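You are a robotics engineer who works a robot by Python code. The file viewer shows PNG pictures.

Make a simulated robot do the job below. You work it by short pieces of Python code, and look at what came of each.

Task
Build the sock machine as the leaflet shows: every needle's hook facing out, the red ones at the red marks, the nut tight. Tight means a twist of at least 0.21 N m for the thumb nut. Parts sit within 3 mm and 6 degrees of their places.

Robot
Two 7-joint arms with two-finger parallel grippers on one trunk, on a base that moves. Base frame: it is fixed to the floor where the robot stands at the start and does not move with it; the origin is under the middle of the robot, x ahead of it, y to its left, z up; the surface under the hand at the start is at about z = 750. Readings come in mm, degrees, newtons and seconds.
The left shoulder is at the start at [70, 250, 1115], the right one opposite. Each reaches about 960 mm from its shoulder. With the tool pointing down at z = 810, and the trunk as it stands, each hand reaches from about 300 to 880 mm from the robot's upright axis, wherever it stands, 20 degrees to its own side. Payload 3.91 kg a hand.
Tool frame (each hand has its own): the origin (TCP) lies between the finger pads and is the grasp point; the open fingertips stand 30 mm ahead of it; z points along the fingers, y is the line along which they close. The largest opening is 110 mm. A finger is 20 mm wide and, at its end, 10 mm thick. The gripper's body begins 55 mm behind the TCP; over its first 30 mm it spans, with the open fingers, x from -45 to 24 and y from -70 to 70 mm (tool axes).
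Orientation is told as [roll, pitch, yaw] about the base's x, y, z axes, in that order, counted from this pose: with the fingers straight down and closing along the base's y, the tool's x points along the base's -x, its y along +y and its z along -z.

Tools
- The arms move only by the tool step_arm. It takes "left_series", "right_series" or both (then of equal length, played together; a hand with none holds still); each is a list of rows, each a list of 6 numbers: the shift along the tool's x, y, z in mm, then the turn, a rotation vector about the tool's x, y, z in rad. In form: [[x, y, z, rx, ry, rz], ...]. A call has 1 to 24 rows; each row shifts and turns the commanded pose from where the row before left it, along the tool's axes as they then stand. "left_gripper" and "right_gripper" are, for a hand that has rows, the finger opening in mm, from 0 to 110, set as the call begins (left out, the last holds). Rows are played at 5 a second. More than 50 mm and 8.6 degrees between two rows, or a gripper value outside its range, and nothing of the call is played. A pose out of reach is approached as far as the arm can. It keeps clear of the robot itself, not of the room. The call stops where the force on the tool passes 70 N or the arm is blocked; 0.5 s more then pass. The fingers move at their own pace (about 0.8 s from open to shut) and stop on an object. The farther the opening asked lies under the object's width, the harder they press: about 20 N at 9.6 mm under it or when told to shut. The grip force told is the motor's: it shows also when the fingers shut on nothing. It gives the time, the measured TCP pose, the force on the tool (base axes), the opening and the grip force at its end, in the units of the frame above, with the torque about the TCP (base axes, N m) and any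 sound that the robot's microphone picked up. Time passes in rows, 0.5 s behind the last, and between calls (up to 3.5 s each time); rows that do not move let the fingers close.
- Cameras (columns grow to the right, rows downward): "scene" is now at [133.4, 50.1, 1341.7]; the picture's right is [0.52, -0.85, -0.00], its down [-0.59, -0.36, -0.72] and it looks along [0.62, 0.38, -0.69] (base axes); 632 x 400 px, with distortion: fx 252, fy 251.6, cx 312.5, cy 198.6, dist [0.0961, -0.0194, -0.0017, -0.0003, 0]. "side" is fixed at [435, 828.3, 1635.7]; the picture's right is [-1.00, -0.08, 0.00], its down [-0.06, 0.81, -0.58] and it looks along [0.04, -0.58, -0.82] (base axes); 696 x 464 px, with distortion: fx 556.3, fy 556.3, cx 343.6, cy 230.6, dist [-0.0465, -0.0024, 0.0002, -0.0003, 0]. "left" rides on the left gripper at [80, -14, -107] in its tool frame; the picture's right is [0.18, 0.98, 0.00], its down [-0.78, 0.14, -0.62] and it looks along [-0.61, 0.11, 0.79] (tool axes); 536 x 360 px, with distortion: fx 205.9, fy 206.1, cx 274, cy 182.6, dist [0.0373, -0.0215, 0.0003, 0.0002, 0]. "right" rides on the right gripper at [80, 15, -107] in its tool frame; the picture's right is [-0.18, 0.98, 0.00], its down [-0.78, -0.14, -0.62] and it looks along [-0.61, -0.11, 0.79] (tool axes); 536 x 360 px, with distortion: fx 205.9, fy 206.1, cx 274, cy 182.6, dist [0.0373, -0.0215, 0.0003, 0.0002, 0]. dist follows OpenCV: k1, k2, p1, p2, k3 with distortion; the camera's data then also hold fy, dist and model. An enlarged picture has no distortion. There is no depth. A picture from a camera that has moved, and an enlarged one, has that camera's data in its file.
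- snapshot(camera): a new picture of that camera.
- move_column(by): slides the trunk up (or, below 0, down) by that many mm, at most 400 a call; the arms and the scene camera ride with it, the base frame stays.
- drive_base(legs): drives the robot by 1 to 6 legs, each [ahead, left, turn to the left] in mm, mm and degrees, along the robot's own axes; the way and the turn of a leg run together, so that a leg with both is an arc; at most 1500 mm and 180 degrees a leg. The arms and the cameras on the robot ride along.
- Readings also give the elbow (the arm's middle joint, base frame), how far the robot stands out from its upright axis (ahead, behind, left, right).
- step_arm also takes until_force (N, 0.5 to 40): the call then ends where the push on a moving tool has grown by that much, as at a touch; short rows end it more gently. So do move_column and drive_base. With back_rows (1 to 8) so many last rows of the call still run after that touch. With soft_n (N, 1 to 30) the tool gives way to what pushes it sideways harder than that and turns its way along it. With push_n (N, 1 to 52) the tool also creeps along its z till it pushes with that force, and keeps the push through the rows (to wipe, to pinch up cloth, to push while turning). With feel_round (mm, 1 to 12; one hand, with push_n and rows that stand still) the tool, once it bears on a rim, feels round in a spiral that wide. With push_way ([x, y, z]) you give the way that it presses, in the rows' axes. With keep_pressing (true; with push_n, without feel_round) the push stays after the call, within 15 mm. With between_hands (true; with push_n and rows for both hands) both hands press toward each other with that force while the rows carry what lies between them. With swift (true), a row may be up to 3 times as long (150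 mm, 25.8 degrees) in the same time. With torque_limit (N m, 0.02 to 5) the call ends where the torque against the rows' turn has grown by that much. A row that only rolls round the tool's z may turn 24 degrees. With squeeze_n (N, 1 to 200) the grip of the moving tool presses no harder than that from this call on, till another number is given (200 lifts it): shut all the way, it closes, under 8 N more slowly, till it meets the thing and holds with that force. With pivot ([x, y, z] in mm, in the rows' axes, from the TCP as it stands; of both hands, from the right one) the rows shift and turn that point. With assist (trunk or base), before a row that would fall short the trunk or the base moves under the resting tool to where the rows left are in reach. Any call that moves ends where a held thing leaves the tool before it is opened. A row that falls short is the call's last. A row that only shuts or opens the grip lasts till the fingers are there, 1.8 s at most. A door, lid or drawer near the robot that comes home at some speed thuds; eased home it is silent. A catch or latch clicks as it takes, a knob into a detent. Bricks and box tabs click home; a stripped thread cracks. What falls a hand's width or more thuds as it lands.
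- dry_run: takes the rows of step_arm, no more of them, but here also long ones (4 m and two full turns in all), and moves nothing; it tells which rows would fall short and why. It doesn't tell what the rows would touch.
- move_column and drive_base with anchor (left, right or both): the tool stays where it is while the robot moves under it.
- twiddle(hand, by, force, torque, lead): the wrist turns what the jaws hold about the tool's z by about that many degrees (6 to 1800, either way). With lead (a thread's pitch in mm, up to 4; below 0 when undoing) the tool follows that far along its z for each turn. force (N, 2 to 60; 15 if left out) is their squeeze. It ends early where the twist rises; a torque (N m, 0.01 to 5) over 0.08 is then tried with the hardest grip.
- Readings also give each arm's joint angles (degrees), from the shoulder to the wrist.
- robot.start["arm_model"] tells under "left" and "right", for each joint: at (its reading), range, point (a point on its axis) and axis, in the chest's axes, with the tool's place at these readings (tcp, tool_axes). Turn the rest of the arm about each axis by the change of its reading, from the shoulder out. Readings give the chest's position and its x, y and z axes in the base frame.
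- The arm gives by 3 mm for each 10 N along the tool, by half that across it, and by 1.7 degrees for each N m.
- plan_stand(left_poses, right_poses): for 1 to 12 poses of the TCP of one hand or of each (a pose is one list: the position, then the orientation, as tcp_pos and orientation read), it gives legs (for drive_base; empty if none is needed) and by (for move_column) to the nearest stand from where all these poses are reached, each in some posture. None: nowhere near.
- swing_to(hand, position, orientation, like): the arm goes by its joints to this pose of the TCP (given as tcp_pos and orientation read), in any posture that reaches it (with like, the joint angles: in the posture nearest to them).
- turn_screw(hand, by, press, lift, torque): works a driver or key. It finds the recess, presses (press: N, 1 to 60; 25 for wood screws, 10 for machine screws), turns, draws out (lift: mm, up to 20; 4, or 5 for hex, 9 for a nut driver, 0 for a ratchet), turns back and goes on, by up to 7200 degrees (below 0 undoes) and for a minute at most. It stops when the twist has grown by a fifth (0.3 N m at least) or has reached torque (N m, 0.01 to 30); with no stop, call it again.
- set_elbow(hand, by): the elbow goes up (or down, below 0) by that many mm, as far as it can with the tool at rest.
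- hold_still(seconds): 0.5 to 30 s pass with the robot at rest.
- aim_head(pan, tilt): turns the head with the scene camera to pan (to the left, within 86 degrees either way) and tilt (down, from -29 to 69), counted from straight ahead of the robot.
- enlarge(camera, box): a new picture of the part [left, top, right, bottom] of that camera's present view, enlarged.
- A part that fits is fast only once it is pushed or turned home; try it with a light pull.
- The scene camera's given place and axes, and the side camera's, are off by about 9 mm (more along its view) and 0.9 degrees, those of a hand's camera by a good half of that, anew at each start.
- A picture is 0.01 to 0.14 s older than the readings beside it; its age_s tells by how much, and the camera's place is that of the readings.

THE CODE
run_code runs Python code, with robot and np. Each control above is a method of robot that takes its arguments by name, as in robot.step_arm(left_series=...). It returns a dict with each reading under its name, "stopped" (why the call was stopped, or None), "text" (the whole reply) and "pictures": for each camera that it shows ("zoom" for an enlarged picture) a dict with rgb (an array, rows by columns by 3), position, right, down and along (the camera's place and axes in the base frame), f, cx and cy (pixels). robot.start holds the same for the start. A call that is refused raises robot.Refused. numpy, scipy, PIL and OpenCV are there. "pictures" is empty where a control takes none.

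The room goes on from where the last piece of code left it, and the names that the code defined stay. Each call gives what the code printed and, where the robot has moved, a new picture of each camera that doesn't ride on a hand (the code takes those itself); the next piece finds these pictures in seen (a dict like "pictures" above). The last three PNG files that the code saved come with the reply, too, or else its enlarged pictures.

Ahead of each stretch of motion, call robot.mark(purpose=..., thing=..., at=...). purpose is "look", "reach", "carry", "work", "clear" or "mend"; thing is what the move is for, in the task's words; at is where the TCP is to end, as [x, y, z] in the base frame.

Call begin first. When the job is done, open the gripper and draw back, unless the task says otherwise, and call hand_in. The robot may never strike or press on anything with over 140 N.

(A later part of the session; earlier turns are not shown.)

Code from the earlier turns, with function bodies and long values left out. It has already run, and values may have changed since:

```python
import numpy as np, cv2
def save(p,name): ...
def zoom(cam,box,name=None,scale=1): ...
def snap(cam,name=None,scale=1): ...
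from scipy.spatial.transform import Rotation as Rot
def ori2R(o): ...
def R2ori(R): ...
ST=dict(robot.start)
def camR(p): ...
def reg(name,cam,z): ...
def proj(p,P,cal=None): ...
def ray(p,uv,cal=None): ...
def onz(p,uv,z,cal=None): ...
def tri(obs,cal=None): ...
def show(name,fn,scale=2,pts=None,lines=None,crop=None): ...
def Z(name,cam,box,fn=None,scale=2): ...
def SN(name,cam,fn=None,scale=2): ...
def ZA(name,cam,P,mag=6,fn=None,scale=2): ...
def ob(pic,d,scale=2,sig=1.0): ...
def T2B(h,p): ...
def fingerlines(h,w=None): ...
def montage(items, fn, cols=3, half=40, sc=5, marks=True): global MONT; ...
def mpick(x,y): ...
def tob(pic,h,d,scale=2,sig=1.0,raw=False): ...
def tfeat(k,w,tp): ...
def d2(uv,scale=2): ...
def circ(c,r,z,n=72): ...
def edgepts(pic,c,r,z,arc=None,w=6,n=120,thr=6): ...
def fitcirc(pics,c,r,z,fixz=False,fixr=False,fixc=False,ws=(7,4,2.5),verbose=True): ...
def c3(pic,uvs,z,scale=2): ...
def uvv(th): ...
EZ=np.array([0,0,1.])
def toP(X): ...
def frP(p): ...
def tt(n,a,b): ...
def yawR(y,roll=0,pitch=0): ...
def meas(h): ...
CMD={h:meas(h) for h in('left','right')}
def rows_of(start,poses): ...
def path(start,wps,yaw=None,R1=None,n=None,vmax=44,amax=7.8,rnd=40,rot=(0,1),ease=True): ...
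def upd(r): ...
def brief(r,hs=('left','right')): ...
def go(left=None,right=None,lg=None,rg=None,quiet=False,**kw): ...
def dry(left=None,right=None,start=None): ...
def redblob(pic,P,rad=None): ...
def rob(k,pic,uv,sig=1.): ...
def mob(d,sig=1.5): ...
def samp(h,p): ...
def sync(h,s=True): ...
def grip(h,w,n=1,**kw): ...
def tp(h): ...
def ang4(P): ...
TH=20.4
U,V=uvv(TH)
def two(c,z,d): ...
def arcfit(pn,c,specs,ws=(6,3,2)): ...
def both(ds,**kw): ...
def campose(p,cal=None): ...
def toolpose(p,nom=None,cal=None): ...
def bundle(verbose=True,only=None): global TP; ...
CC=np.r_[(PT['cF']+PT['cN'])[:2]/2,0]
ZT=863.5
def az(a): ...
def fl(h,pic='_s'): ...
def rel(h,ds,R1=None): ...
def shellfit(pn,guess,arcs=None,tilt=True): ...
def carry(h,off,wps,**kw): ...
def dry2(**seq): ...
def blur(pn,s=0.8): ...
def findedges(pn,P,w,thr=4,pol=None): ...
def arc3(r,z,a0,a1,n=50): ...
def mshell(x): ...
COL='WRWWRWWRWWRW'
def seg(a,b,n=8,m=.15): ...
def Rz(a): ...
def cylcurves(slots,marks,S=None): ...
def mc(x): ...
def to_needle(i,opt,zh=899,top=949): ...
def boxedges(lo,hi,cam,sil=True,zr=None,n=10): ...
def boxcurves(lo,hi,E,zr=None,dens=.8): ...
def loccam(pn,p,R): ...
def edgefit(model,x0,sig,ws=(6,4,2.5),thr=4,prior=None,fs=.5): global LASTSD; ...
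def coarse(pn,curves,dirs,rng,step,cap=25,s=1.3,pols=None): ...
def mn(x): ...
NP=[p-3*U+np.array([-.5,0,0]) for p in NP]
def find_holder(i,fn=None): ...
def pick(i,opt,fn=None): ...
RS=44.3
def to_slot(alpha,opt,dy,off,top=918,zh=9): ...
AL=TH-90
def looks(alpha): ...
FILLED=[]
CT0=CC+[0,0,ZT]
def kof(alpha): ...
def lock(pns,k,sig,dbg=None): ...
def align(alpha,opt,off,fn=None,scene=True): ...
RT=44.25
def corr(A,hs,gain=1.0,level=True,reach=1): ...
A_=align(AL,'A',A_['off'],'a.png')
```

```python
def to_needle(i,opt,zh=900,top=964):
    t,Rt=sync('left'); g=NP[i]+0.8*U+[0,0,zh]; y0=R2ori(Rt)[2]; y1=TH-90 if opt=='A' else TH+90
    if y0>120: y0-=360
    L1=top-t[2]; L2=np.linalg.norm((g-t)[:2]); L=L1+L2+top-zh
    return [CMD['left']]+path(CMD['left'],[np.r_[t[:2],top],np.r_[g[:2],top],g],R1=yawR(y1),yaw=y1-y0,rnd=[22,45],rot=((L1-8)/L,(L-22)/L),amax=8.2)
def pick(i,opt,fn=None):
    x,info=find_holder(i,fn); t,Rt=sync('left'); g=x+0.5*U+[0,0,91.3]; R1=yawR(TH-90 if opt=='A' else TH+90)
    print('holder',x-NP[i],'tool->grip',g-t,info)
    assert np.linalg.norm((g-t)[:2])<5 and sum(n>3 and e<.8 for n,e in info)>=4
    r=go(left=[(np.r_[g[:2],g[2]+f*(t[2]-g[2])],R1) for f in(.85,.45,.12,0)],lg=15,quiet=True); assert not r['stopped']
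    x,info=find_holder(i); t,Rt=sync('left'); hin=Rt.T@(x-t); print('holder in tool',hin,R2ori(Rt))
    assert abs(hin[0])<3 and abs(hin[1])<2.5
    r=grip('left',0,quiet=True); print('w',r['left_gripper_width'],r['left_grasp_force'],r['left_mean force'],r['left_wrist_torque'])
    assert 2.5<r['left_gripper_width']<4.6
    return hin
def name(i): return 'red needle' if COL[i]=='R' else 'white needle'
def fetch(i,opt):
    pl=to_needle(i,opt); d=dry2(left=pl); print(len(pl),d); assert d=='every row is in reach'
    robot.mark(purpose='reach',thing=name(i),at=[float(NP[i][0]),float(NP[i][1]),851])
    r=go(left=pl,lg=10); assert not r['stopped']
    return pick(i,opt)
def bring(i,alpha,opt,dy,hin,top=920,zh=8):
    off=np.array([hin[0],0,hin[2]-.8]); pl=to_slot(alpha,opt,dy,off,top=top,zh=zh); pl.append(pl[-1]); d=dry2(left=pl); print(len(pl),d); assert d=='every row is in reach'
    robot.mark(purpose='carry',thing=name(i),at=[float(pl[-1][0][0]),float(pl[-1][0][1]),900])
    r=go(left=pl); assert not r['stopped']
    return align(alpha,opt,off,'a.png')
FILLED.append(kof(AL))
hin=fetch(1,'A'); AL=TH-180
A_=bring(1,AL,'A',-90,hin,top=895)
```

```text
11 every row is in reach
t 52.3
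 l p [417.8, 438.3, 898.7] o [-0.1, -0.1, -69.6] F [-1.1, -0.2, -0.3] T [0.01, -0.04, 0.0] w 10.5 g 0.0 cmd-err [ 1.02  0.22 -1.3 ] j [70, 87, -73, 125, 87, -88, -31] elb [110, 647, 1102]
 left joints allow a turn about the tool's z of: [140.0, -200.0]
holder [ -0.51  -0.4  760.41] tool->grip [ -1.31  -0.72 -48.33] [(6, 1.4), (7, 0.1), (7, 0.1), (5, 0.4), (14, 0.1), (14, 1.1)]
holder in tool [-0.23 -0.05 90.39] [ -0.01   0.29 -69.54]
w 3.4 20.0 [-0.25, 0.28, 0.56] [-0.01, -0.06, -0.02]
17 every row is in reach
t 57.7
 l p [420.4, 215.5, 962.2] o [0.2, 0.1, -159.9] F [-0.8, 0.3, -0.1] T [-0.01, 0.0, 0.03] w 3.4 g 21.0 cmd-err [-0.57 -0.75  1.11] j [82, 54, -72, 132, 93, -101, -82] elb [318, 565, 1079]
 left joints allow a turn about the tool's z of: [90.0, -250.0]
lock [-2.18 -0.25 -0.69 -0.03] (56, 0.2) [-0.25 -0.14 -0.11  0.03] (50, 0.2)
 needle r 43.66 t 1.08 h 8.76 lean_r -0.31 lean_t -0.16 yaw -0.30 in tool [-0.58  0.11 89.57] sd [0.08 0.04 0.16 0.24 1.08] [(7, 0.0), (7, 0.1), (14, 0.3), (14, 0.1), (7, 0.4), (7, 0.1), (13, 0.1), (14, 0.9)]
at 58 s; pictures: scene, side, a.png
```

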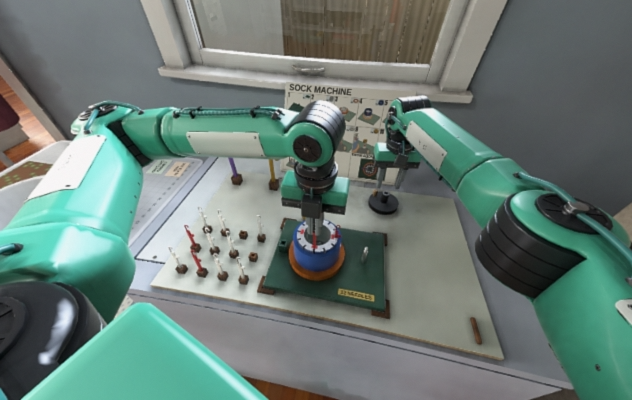

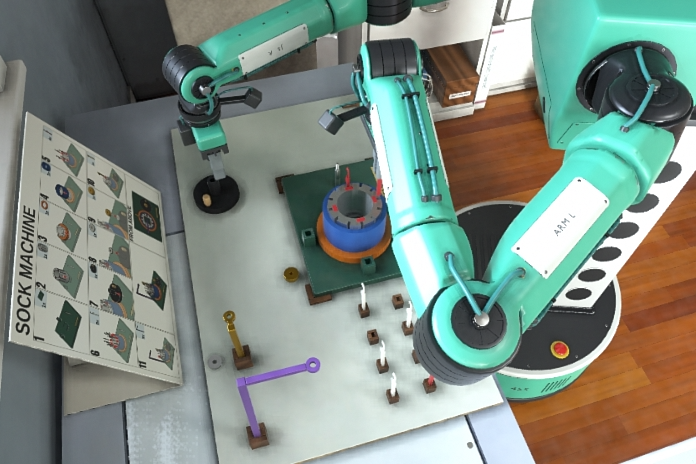

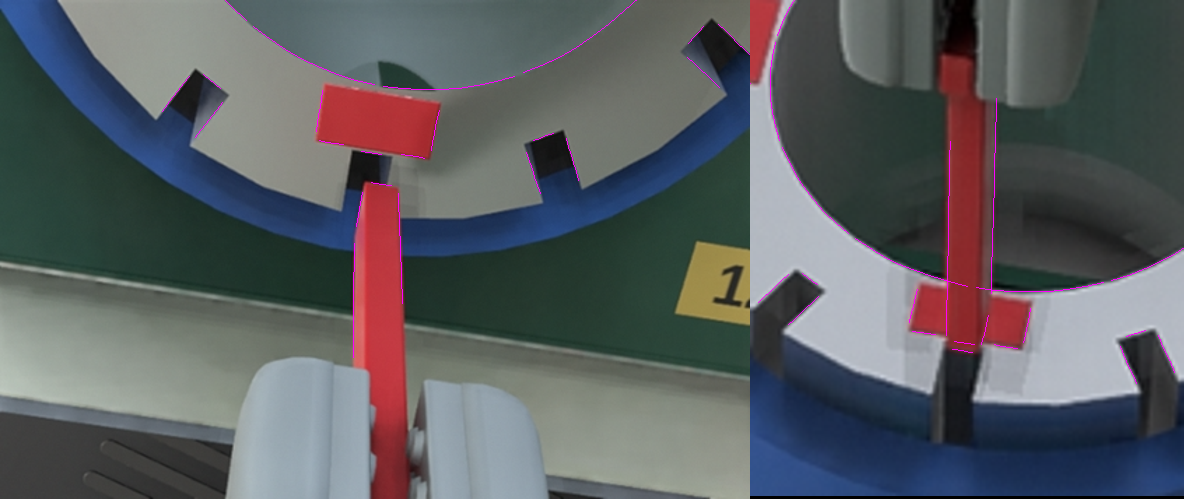

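```python
HIST=[]
def step_in(A,alpha,opt,hs,gain=1.):
    r=go(left=corr(A,hs,gain=gain),quiet=True); assert not r['stopped']
    B=align(alpha,opt,A['off'],'a.png')
    c=np.array([gain*(RT-A['r']),-gain*A['t'],hs[-1]-A['h']]); a=np.array([B[q]-A[q] for q in 'rth'])
    print('  asked',c,'got',a,'extra (base)',A['Ra']@(a-c)); HIST.append((alpha,A['h'],c,a,A['Ra']@(a-c)))
    return B
def good(A): return abs(A['t'])<.55 and 43.5<A['r']<45.1
def insert(A,alpha):
    t0=CMD['left'][0].copy()
    r=go(left=corr(A,[min(A['h']-.7,1.3),-1.5,-6,-12,-30,-50,-54,-56.5],level=False),until_force=4,quiet=True)
    t,Rt=sync('left'); xh,_,q=(ZA('Ib','left',CT0+20*az(alpha),mag=2.2),)[0:0] or lock(['Ib'],kof(alpha),[3,3,1.5,.5])
    depth=ZT+xh[2]-(t+Rt@A['off'])[2]; print('depth %.1f'%depth,q,r['left_wrist_force'])
    if depth>53.3: FILLED.append(kof(alpha))
    return depth
A_=step_in(A_,AL,'A',[5.5,2.8])
if good(A_): insert(A_,AL)
```

```text
lock [-3.06 -0.3  -1.06 -0.  ] (57, 0.2) [-0.28 -0.05 -0.11  0.04] (47, 0.2)
 needle r 43.81 t -0.67 h 1.91 lean_r -0.26 lean_t -0.31 yaw -0.30 in tool [-0.58  0.14 89.48] sd [0.08 0.05 0.17 0.24 1.09] [(7, 0.2), (7, 0.1), (14, 0.2), (14, 0.3), (5, 0.0), (7, 0.2), (13, 0.2), (14, 0.6)]
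  asked [ 0.59 -1.08 -5.96] got [ 0.15 -1.74 -6.85] extra (base) [ 0.18  0.78 -0.89]
at 58 s; pictures: scene, side, a.png
```

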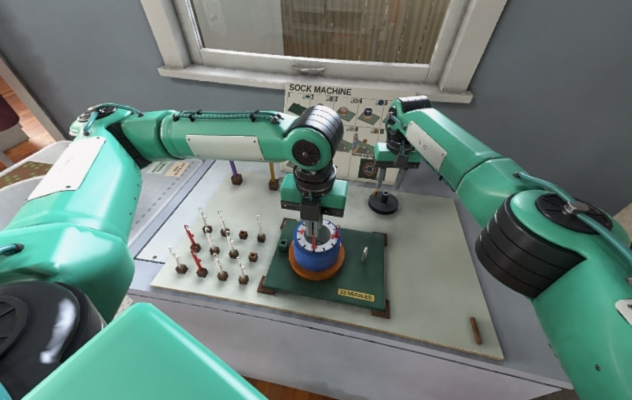

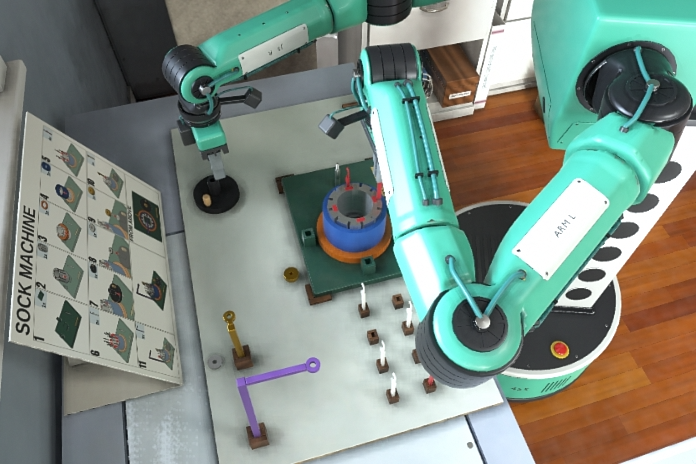

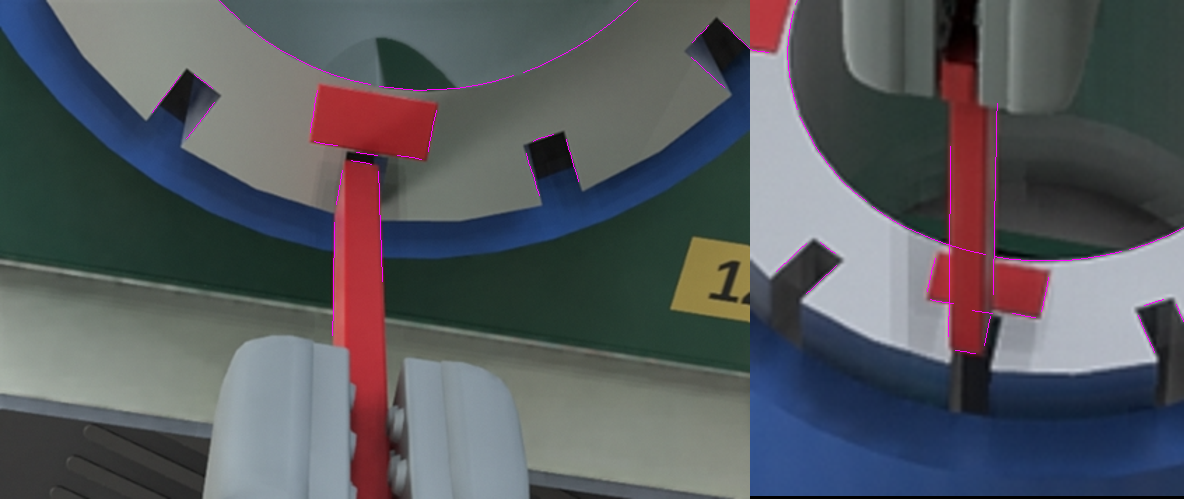

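```python
dp=insert(A_,AL)
ZA('Is2','scene',CC+[0,0,ZT],mag=6,fn='a.png')
```

```text
t 61.9 STOP stopped in row 8 (left hand): the force on the tool changed by as much as was asked; the commanded pose now lies on the row's line, as far along as the tool got
 l p [420.0, 216.9, 899.1] o [0.3, 0.0, -159.9] F [-0.4, -1.0, 0.1] T [-0.04, 0.03, 0.0] w 3.4 g 20.0 cmd-err [1.96 0.28 3.69] j [75, 55, -77, 133, 84, -96, -84] elb [305, 569, 1052]
 left joints allow a turn about the tool's z of: [80.0, -260.0]
 stopped in row 8 (left hand): the force on the tool changed by as much as was asked; the commanded pose now lies on the row's line, as far along as the tool got
depth 53.5 (41, 0.1) [-0.4, -1.0, 0.1]
at 62 s; pictures: scene, side, a.png
```

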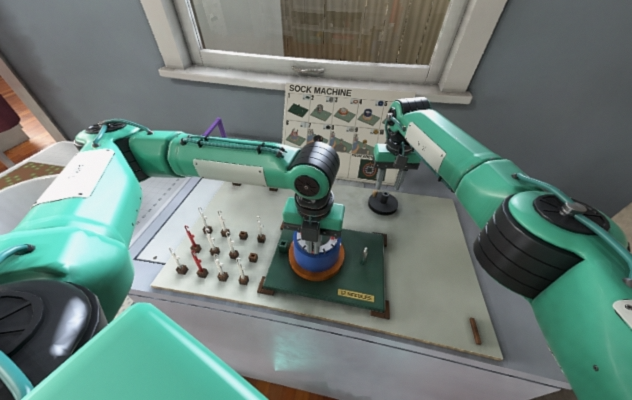

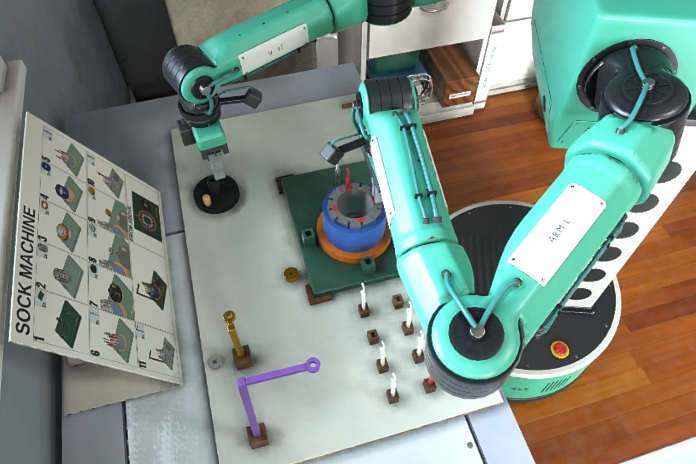

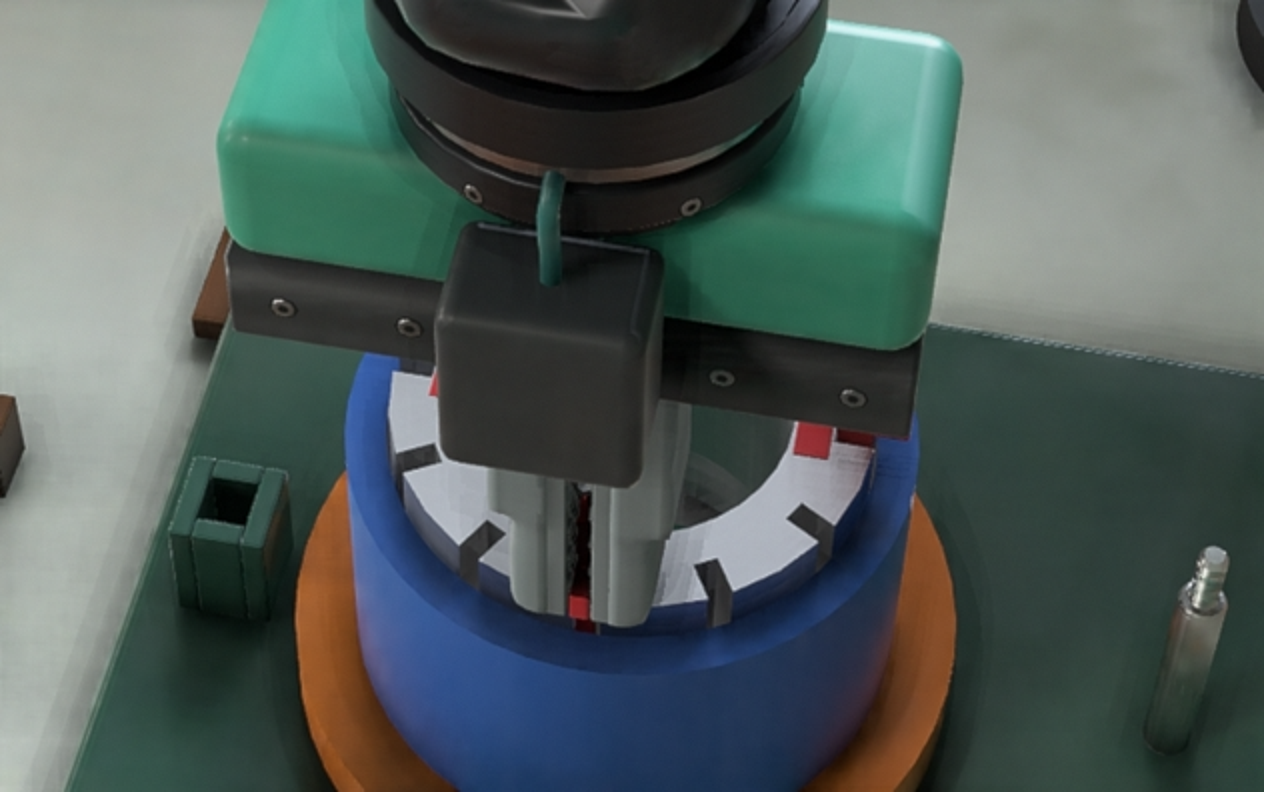

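```python
def topfor(i,alpha):
    a=NP[i][:2]; b=(CC+RS*az(alpha))[:2]; dm=99
    for k in FILLED:
        p=(CC+46*az(TH+30*k))[:2]; s=np.clip((p-a)@(b-a)/((b-a)@(b-a)),0,1); dm=min(dm,np.linalg.norm(a+s*(b-a)-p))
    return (920 if dm<21 else 893),dm
AL=TH; print(topfor(10,AL))
hin=fetch(10,'A')
A_=bring(10,AL,'A',90,hin,top=topfor(10,AL)[0])
```

```text
(893, np.float64(63.863056613350416))
16 every row is in reach
t 65.7
 l p [284.1, 443.0, 899.3] o [0.0, 0.3, -69.4] F [0.2, 0.5, 0.6] T [0.02, -0.04, 0.01] w 10.2 g 0.0 cmd-err [ 0.68 -0.53 -0.7 ] j [74, 108, -82, 143, 87, -82, -33] elb [-27, 638, 1144]
 left joints allow a turn about the tool's z of: [130.0, -200.0]
holder [ -0.97   0.39 760.35] tool->grip [ -1.41   1.76 -46.84] [(4, 0.7), (7, 0.2), (7, 0.0), (4, 0.1), (14, 0.1), (11, 0.7)]
holder in tool [-0.56  0.02 93.27] [  0.09  -0.11 -69.9 ]
w 3.3 20.3 [-0.15, 0.05, 0.47] [-0.04, -0.03, 0.01]
18 every row is in reach
t 71.3
 l p [501.7, 249.2, 966.0] o [0.0, -0.2, 20.5] F [0.1, 0.6, 0.7] T [-0.07, -0.01, 0.01] w 3.3 g 19.6 cmd-err [-1.57  2.34  2.03] j [82, 54, -72, 118, 91, -103, 84] elb [321, 564, 1078]
 left joints allow a turn about the tool's z of: [250.0, -90.0]
lock [-0.14 -0.03 -0.97 -0.06] (57, 0.2) [-0.3  -0.02 -0.13 -0.  ] (55, 0.2)
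 needle r 44.04 t 2.03 h 10.64 lean_r -0.62 lean_t -0.10 yaw 0.08 in tool [-0.98 -0.02 92.37] sd [0.19 0.07 0.39 0.25 1.07] [(5, 0.3), (7, 0.1), (14, 0.2), (14, 0.6), (7, 0.4), (7, 0.1), (14, 0.3), (14, 0.6)]
at 71 s; pictures: scene, side, a.png
```

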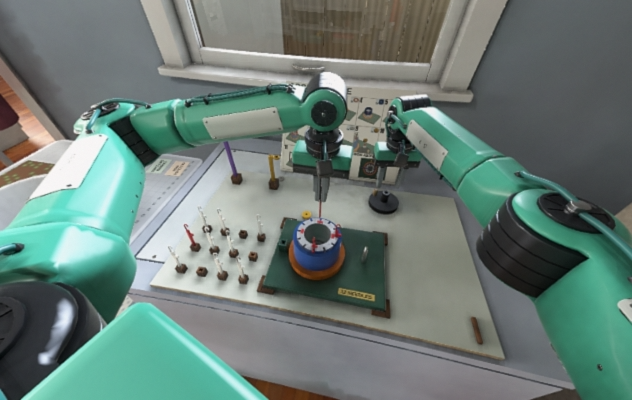

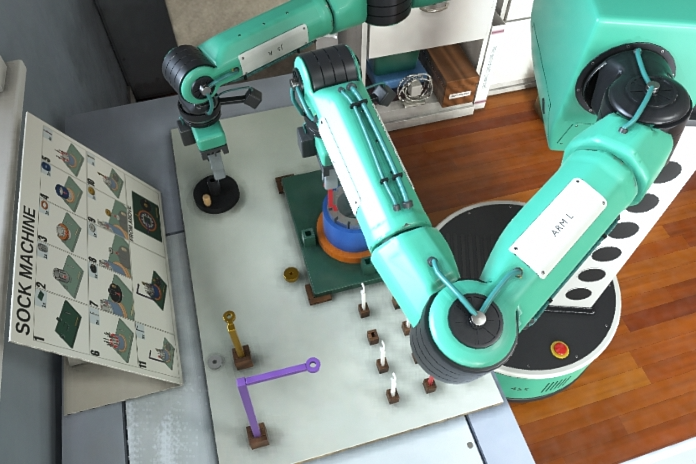

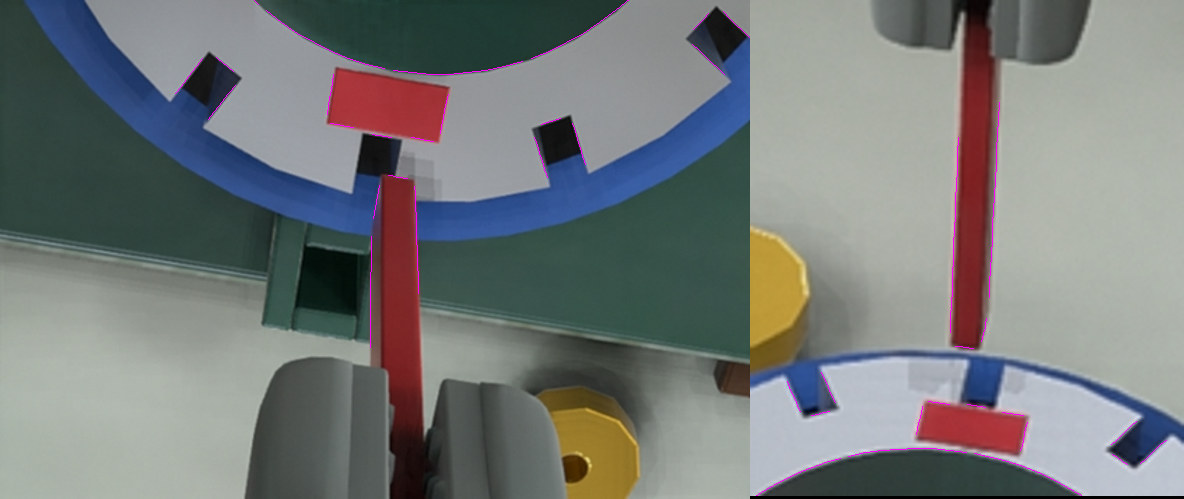

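```python
def good(A): return abs(A['t'])<.8 and 43.3<A['r']<45.3 and A['h']>.7
A_=step_in(A_,AL,'A',[6.5,3.2],gain=.8)
if good(A_): dp=insert(A_,AL)
```

```text
lock [ 1.14 -0.98 -0.11 -0.06] (57, 0.2) [-0.3  -0.01 -0.13  0.  ] (55, 0.2)
 needle r 42.98 t -1.28 h 1.45 lean_r -0.34 lean_t -0.04 yaw 0.00 in tool [ 0.25 -0.26 93.27] sd [0.25 0.08 0.6  0.26 1.07] [(5, 1.4), (7, 0.0), (14, 0.3), (14, 0.2), (7, 1.1), (6, 0.9), (12, 0.2), (14, 0.6)]
  asked [ 0.17 -1.63 -7.44] got [-1.06 -3.31 -9.19] extra (base) [-0.57 -2.01 -1.75]
at 72 s; pictures: scene, side, a.png
```

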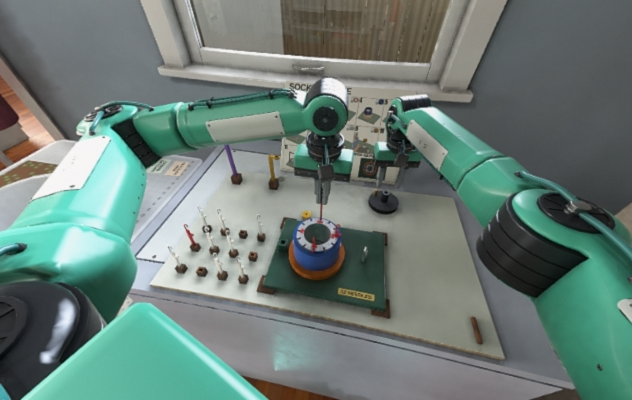

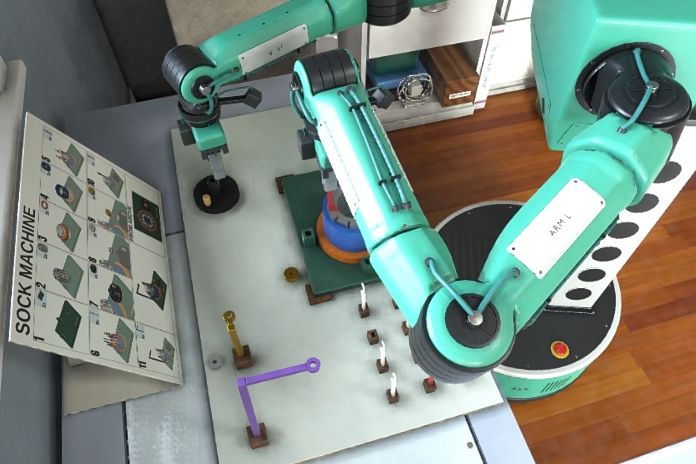

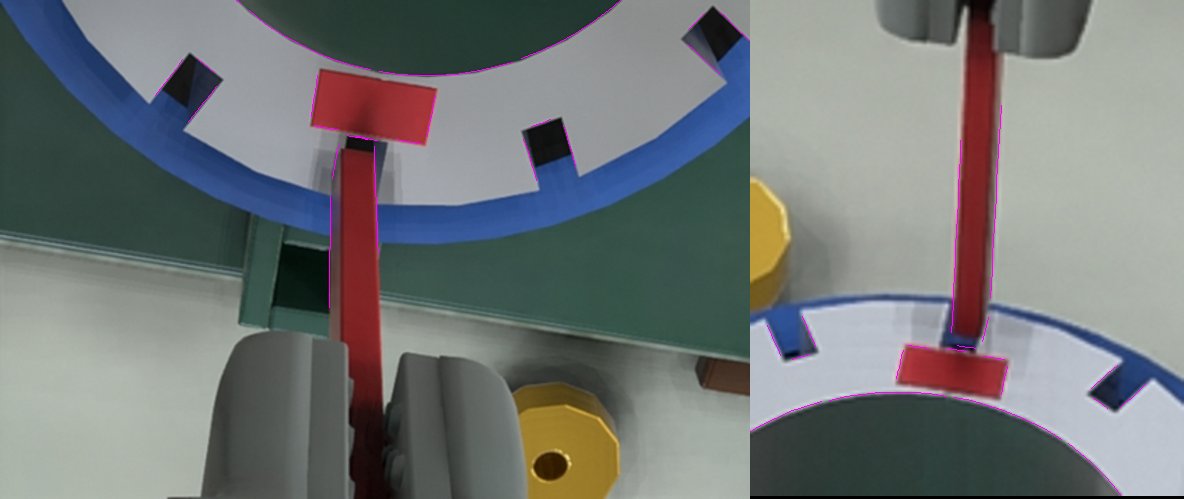

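```python
def track(A,alpha,fn=None):
    """the needle is fixed in the hand: only lock the hand camera to the cylinder anew"""
    k=kof(alpha); g=CC+RS*az(alpha)+[0,0,ZT]; ZA('Ia','left',g+[0,0,22],mag=6); t,Rt=sync('left'); ZA('Ib','left',CC+0.5*(t-CC)*[1,1,0]+[0,0,ZT],mag=3)
    xh,mh,qh=lock(['Ia','Ib'],k,[3,3,1.5,.5]); tt=(t-CT0-xh[:3])@Rz(xh[3])+CT0; Rtt=Rz(-xh[3])@Rt
    p=tt+Rtt@A['off']; loc=A['Ra'].T@(p-CT0); B=dict(A); B.update(r=loc[0],t=loc[1],h=loc[2],xh=xh)
    print(' track r %.2f t %.2f h %.2f'%tuple(loc),qh)
    if fn: show('Ia',fn,1.5,lines=[q[1] for q in mh if q[0]=='Ia'])
    return B
A_['off']=np.array([-0.98,-0.02,92.37])
A_=track(A_,AL)
for k in range(2):
    upd(robot.hold_still(seconds=.7)); A_=track(A_,AL); print(ST['chest position'],ST['left_joint angles'])
```

```text
track r 44.21 t -1.04 h 2.34 (58, 0.2)
 track r 44.54 t -0.54 h 2.09 (55, 0.2)
[3.3, 2.5, 1107.3] [81.0, 53.5, -72.1, 118.3, 89.7, -101.9, 84.3]
 track r 44.56 t -0.54 h 2.11 (55, 0.2)
[3.3, 2.5, 1107.3] [81.0, 53.5, -72.1, 118.3, 89.7, -101.9, 84.3]
at 74 s; pictures: scene, side, 361_zoom.png, 364_zoom.png, 367_zoom.png
```

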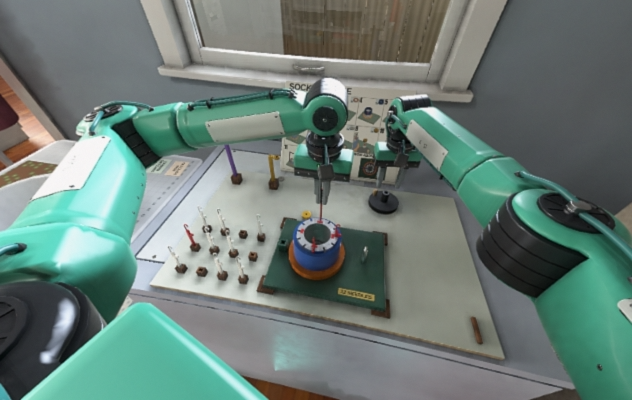

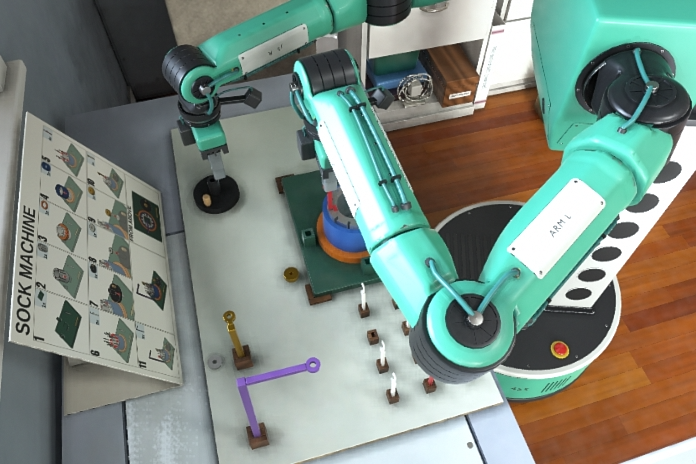

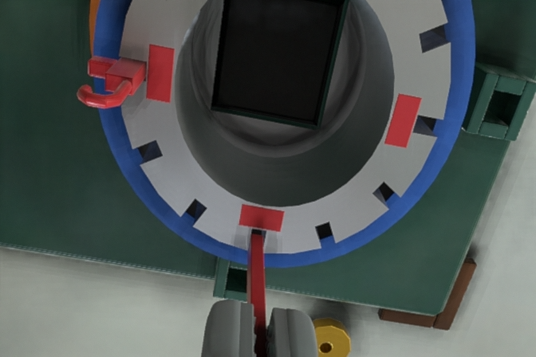

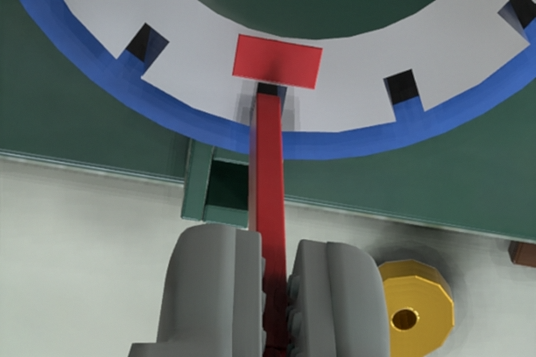

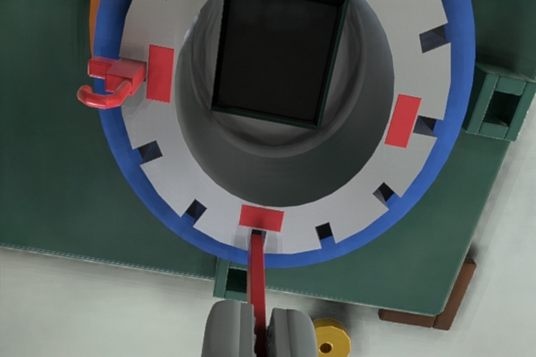

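```python
dp=insert(A_,AL)
ZA('Is2','scene',CC+[0,0,ZT],mag=6,fn='a.png')
```

```text
t 77.0 STOP stopped in row 8 (left hand): the force on the tool changed by as much as was asked; the commanded pose now lies on the row's line, as far along as the tool got
 l p [503.8, 246.8, 901.5] o [0.0, -0.2, 20.5] F [-0.6, -0.6, 1.7] T [-0.01, 0.04, 0.03] w 3.3 g 20.0 cmd-err [2.52 1.01 3.77] j [76, 54, -74, 119, 84, -97, 83] elb [314, 562, 1051]
 left joints allow a turn about the tool's z of: [250.0, -90.0]
 stopped in row 8 (left hand): the force on the tool changed by as much as was asked; the commanded pose now lies on the row's line, as far along as the tool got
depth 53.2 (40, 0.1) [-0.6, -0.6, 1.7]
at 77 s; pictures: scene, side, a.png
```

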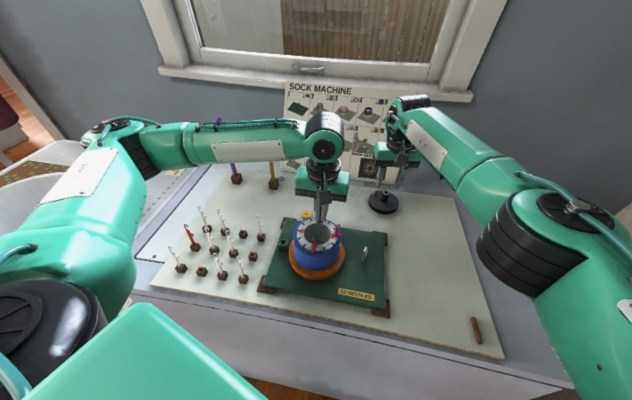

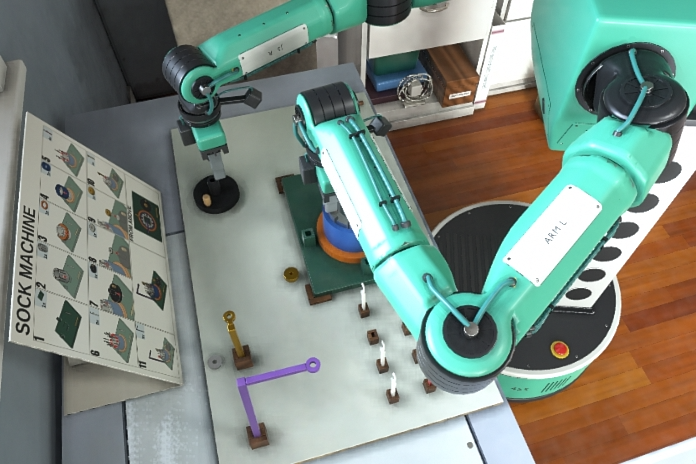

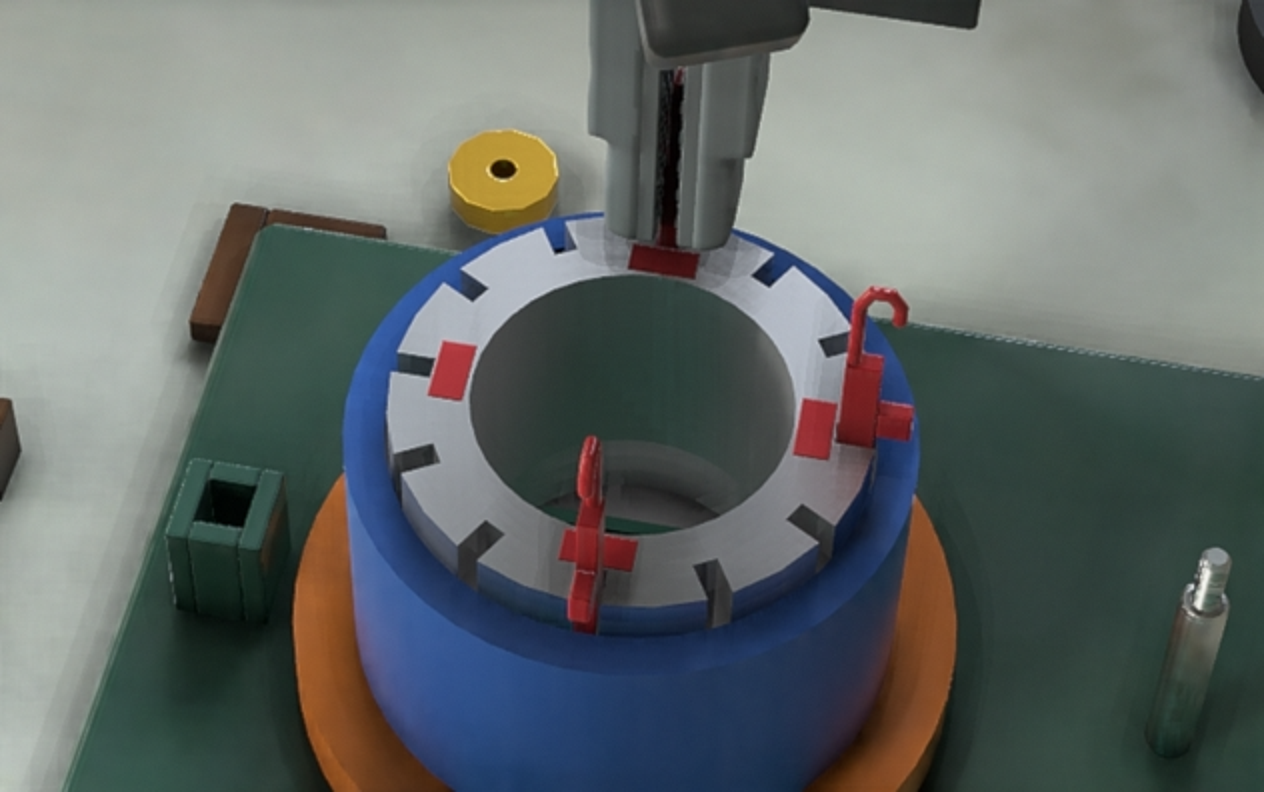

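```python
if kof(AL) not in FILLED: FILLED.append(kof(AL))
def insert(A,alpha):
    r=go(left=corr(A,[min(A['h']-.7,1.5),-1.5,-6,-12,-30,-49,-53,-55.5],level=False),until_force=4,quiet=True)
    t,Rt=sync('left'); ZA('Ib','left',CT0+10*az(alpha),mag=2.2); xh,_,q=lock(['Ib'],kof(alpha),[3,3,1.5,.5])
    depth=ZT+xh[2]-(t+Rt@A['off'])[2]; print('depth %.1f'%depth,q,r['left_wrist_force'])
    if depth>52.3: FILLED.append(kof(alpha))
    return depth
def bring(i,alpha,opt,dy,hin,zh=7):
    off=np.array([hin[0],0,hin[2]-.9]); pl=to_slot(alpha,opt,dy,off,top=topfor(i,alpha)[0],zh=zh); d=dry2(left=pl); print(len(pl),d,topfor(i,alpha)); assert d=='every row is in reach'
    robot.mark(purpose='carry',thing=name(i),at=[float(pl[-1][0][0]),float(pl[-1][0][1]),900])
    r=go(left=pl); assert not r['stopped']
    upd(robot.hold_still(seconds=.8))
    return align(alpha,opt,off,'a.png')
AL=TH+90
hin=fetch(7,'B'); show('H','b.png',1.5)
A_=bring(7,AL,'B',-180,hin)
```

```text
16 every row is in reach
t 80.7
 l p [324.5, 513.4, 900.3] o [0.0, 0.1, 110.4] F [0.7, 0.3, -0.4] T [0.02, -0.01, 0.01] w 10.5 g 0.0 cmd-err [1.3  0.13 0.3 ] j [71, 107, -78, 130, 90, -82, 134] elb [-23, 639, 1144]
 left joints allow a turn about the tool's z of: [300.0, -30.0]
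holder [ -1.81   2.38 760.34] tool->grip [ -3.09   2.48 -47.76] [(7, 0.3), (5, 1.0), (4, 0.4), (7, 0.1), (13, 0.3), (13, 1.4)]
holder in tool [ 1.2   1.56 91.91] [  0.1    0.02 110.4 ]
w 3.4 20.2 [-0.37, -0.61, -0.15] [-0.01, 0.05, 0.0]
27 every row is in reach (893, np.float64(63.8630566133504))
t 88.7
 l p [447.8, 271.5, 959.7] o [0.0, -0.2, -69.5] F [-0.4, 0.3, -0.7] T [0.0, 0.01, 0.02] w 3.4 g 20.2 cmd-err [ 0.55 -0.51 -1.81] j [77, 61, -68, 128, 91, -102, -4] elb [275, 591, 1074]
 left joints allow a turn about the tool's z of: [160.0, -170.0]
lock [-2.12  0.26  0.61  0.08] (71, 0.2) [-0.34 -0.06 -0.16 -0.01] (52, 0.2)
 needle r 42.93 t -1.11 h 7.90 lean_r 0.62 lean_t 0.04 yaw 0.18 in tool [ 0.79  0.07 89.71] sd [0.08 0.05 0.18 0.16 0.27] [(7, 0.1), (7, 0.1), (14, 0.2), (14, 0.2), (7, 0.1), (7, 0.1), (14, 0.3), (14, 0.4)]
at 89 s; pictures: scene, side, b.png, a.png
```

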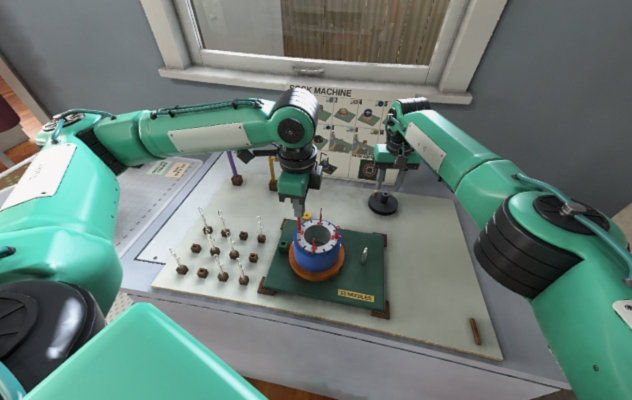

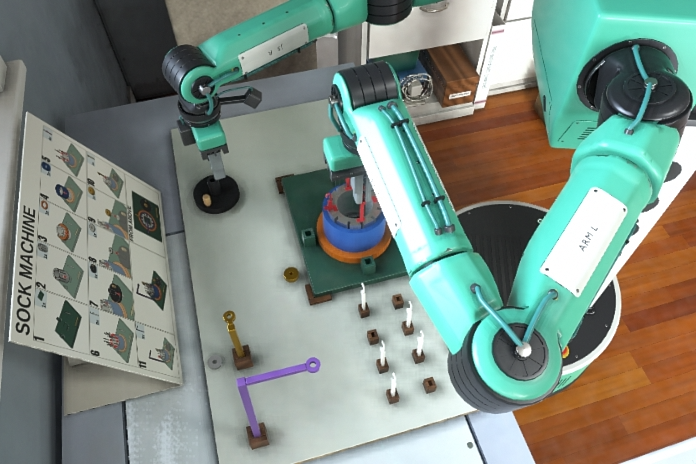

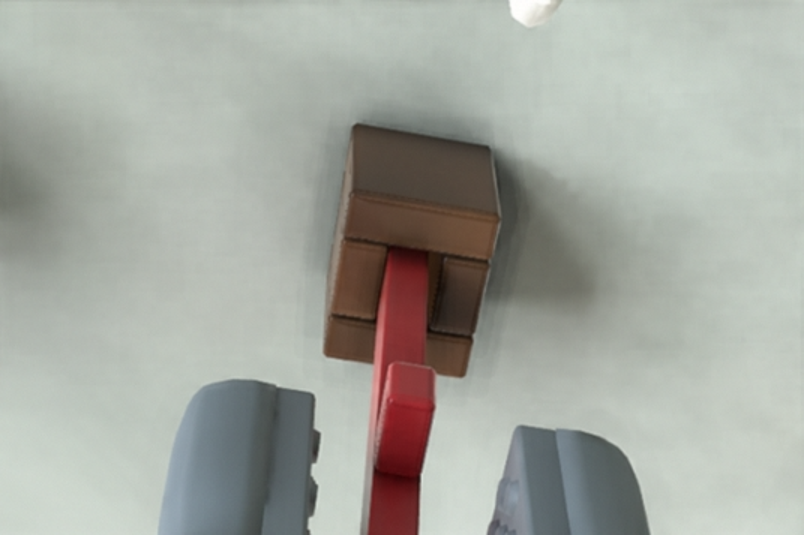

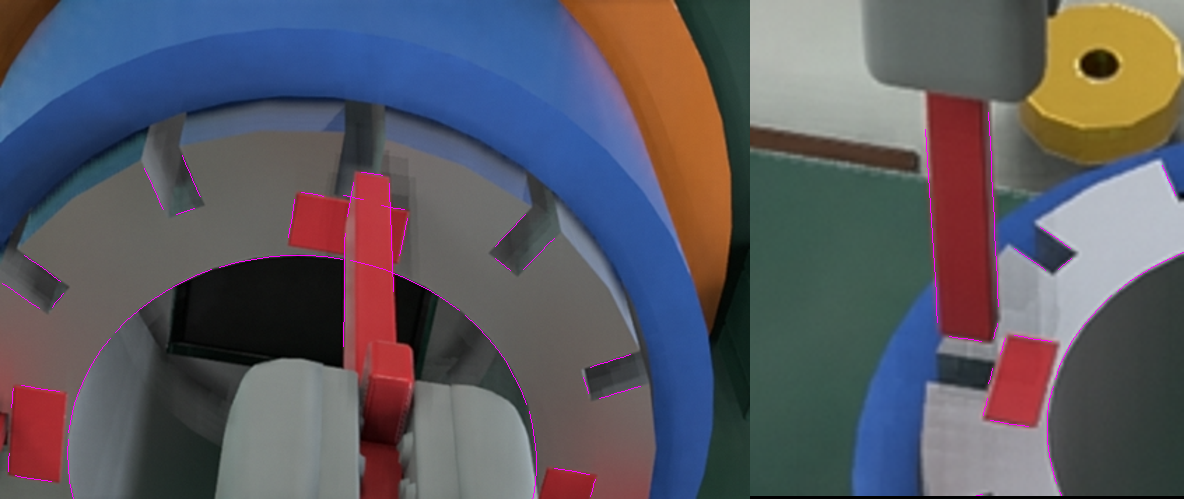

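```python
def step_in(A,alpha,hs=None,gain=1.):
    hs=hs or [(A['h']+2.6)/2,2.6]
    r=go(left=corr(A,hs,gain=gain),quiet=True); assert not r['stopped']
    upd(robot.hold_still(seconds=.5)); B=track(A,alpha,'a.png')
    c=np.array([gain*(RT-A['r']),-gain*A['t'],hs[-1]-A['h']]); a=np.array([B[q]-A[q] for q in 'rth'])
    print('  asked',c,'got',a,'extra (base)',A['Ra']@(a-c)); HIST.append((alpha,A['h'],c,a,A['Ra']@(a-c)))
    return B
A_=step_in(A_,AL)
if good(A_): dp=insert(A_,AL)
```

```text
track r 44.37 t -0.10 h 3.02 (70, 0.2)
  asked [ 1.32  1.11 -5.3 ] got [ 1.43  1.01 -4.88] extra (base) [0.05 0.14 0.42]
t 94.4 STOP stopped in row 8 (left hand): the force on the tool changed by as much as was asked; the commanded pose now lies on the row's line, as far along as the tool got
 l p [446.6, 273.4, 898.9] o [0.0, -0.2, -69.5] F [0.0, -1.1, -0.1] T [-0.04, 0.02, 0.0] w 3.4 g 19.9 cmd-err [0.3  0.61 1.61] j [71, 62, -72, 128, 83, -96, -5] elb [265, 593, 1055]
 left joints allow a turn about the tool's z of: [160.0, -180.0]
 stopped in row 8 (left hand): the force on the tool changed by as much as was asked; the commanded pose now lies on the row's line, as far along as the tool got
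depth 54.0 (26, 0.2) [0.0, -1.1, -0.1]
at 94 s; pictures: scene, side, a.png
```

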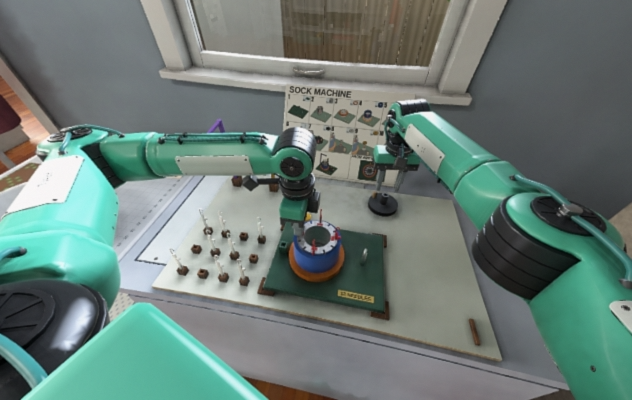

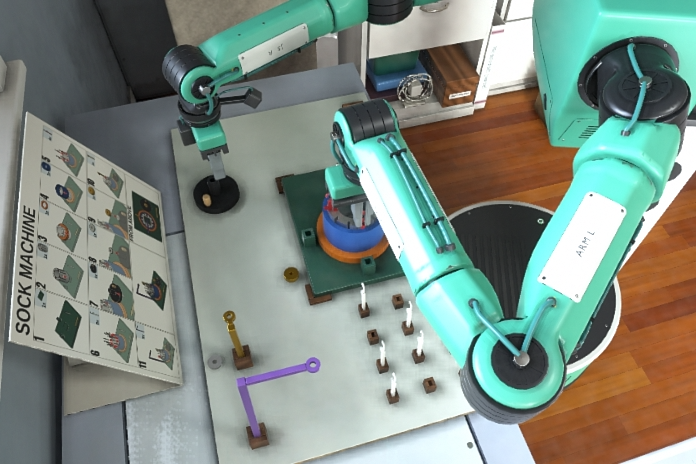

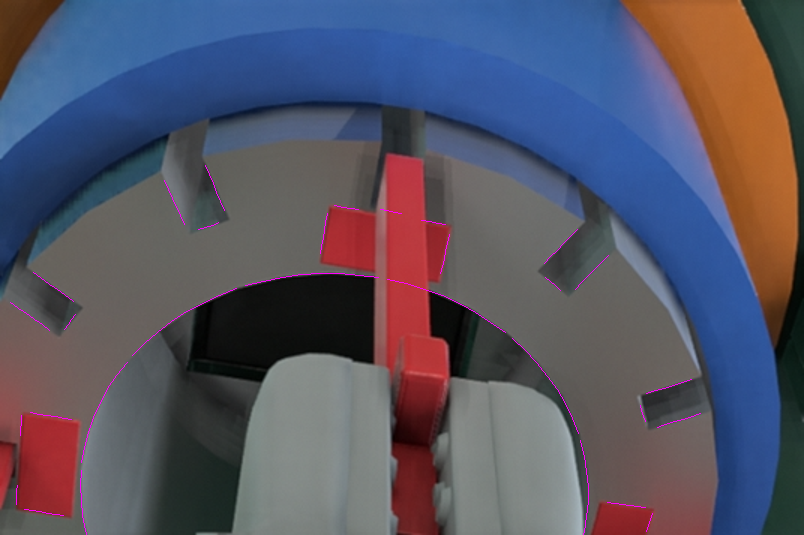

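```python
print(FILLED)
AL=TH-60
hin=fetch(0,'A')
A_=bring(0,AL,'A',30,hin)
```

```text
[9, 6, 0, 3]
8 every row is in reach
t 96.8
 l p [433.9, 389.4, 900.0] o [0.2, 0.2, -69.4] F [0.0, 0.3, -0.1] T [0.03, -0.02, 0.04] w 10.4 g 0.1 cmd-err [-0.87 -0.31  0.  ] j [67, 79, -68, 126, 85, -91, -23] elb [160, 637, 1087]
 left joints allow a turn about the tool's z of: [140.0, -190.0]
holder [  0.13  -0.33 760.49] tool->grip [ -0.19  -0.51 -48.58] [(4, 0.7), (7, 0.3), (7, 0.0), (4, 0.1), (14, 0.2), (12, 0.8)]
holder in tool [ 1.16  0.08 91.49] [ -0.3   -0.   -69.56]
w 3.5 20.0 [0.23, 0.08, -0.17] [-0.03, 0.01, -0.02]
11 every row is in reach (893, np.float64(22.589850368066678))
t 101.3
 l p [497.1, 202.2, 961.8] o [0.1, -0.2, -39.8] F [-0.4, -0.5, 0.5] T [-0.01, -0.03, 0.0] w 3.5 g 19.9 cmd-err [-0.2  -0.43  0.71] j [81, 48, -74, 119, 89, -101, 30] elb [351, 534, 1085]
 left joints allow a turn about the tool's z of: [200.0, -140.0]
lock [-0.71 -1.02  0.33  0.01] (47, 0.2) [-0.28 -0.04 -0.16 -0.01] (49, 0.2)
 needle r 44.32 t 0.42 h 8.78 lean_r -0.20 lean_t -0.03 yaw -0.06 in tool [ 0.71 -0.06 90.2 ] sd [0.12 0.05 0.29 0.18 0.34] [(7, 0.1), (7, 0.1), (14, 0.2), (14, 0.2), (7, 0.3), (3, 0.1), (14, 0.1), (14, 0.2)]
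at 102 s; pictures: scene, side, a.png
```

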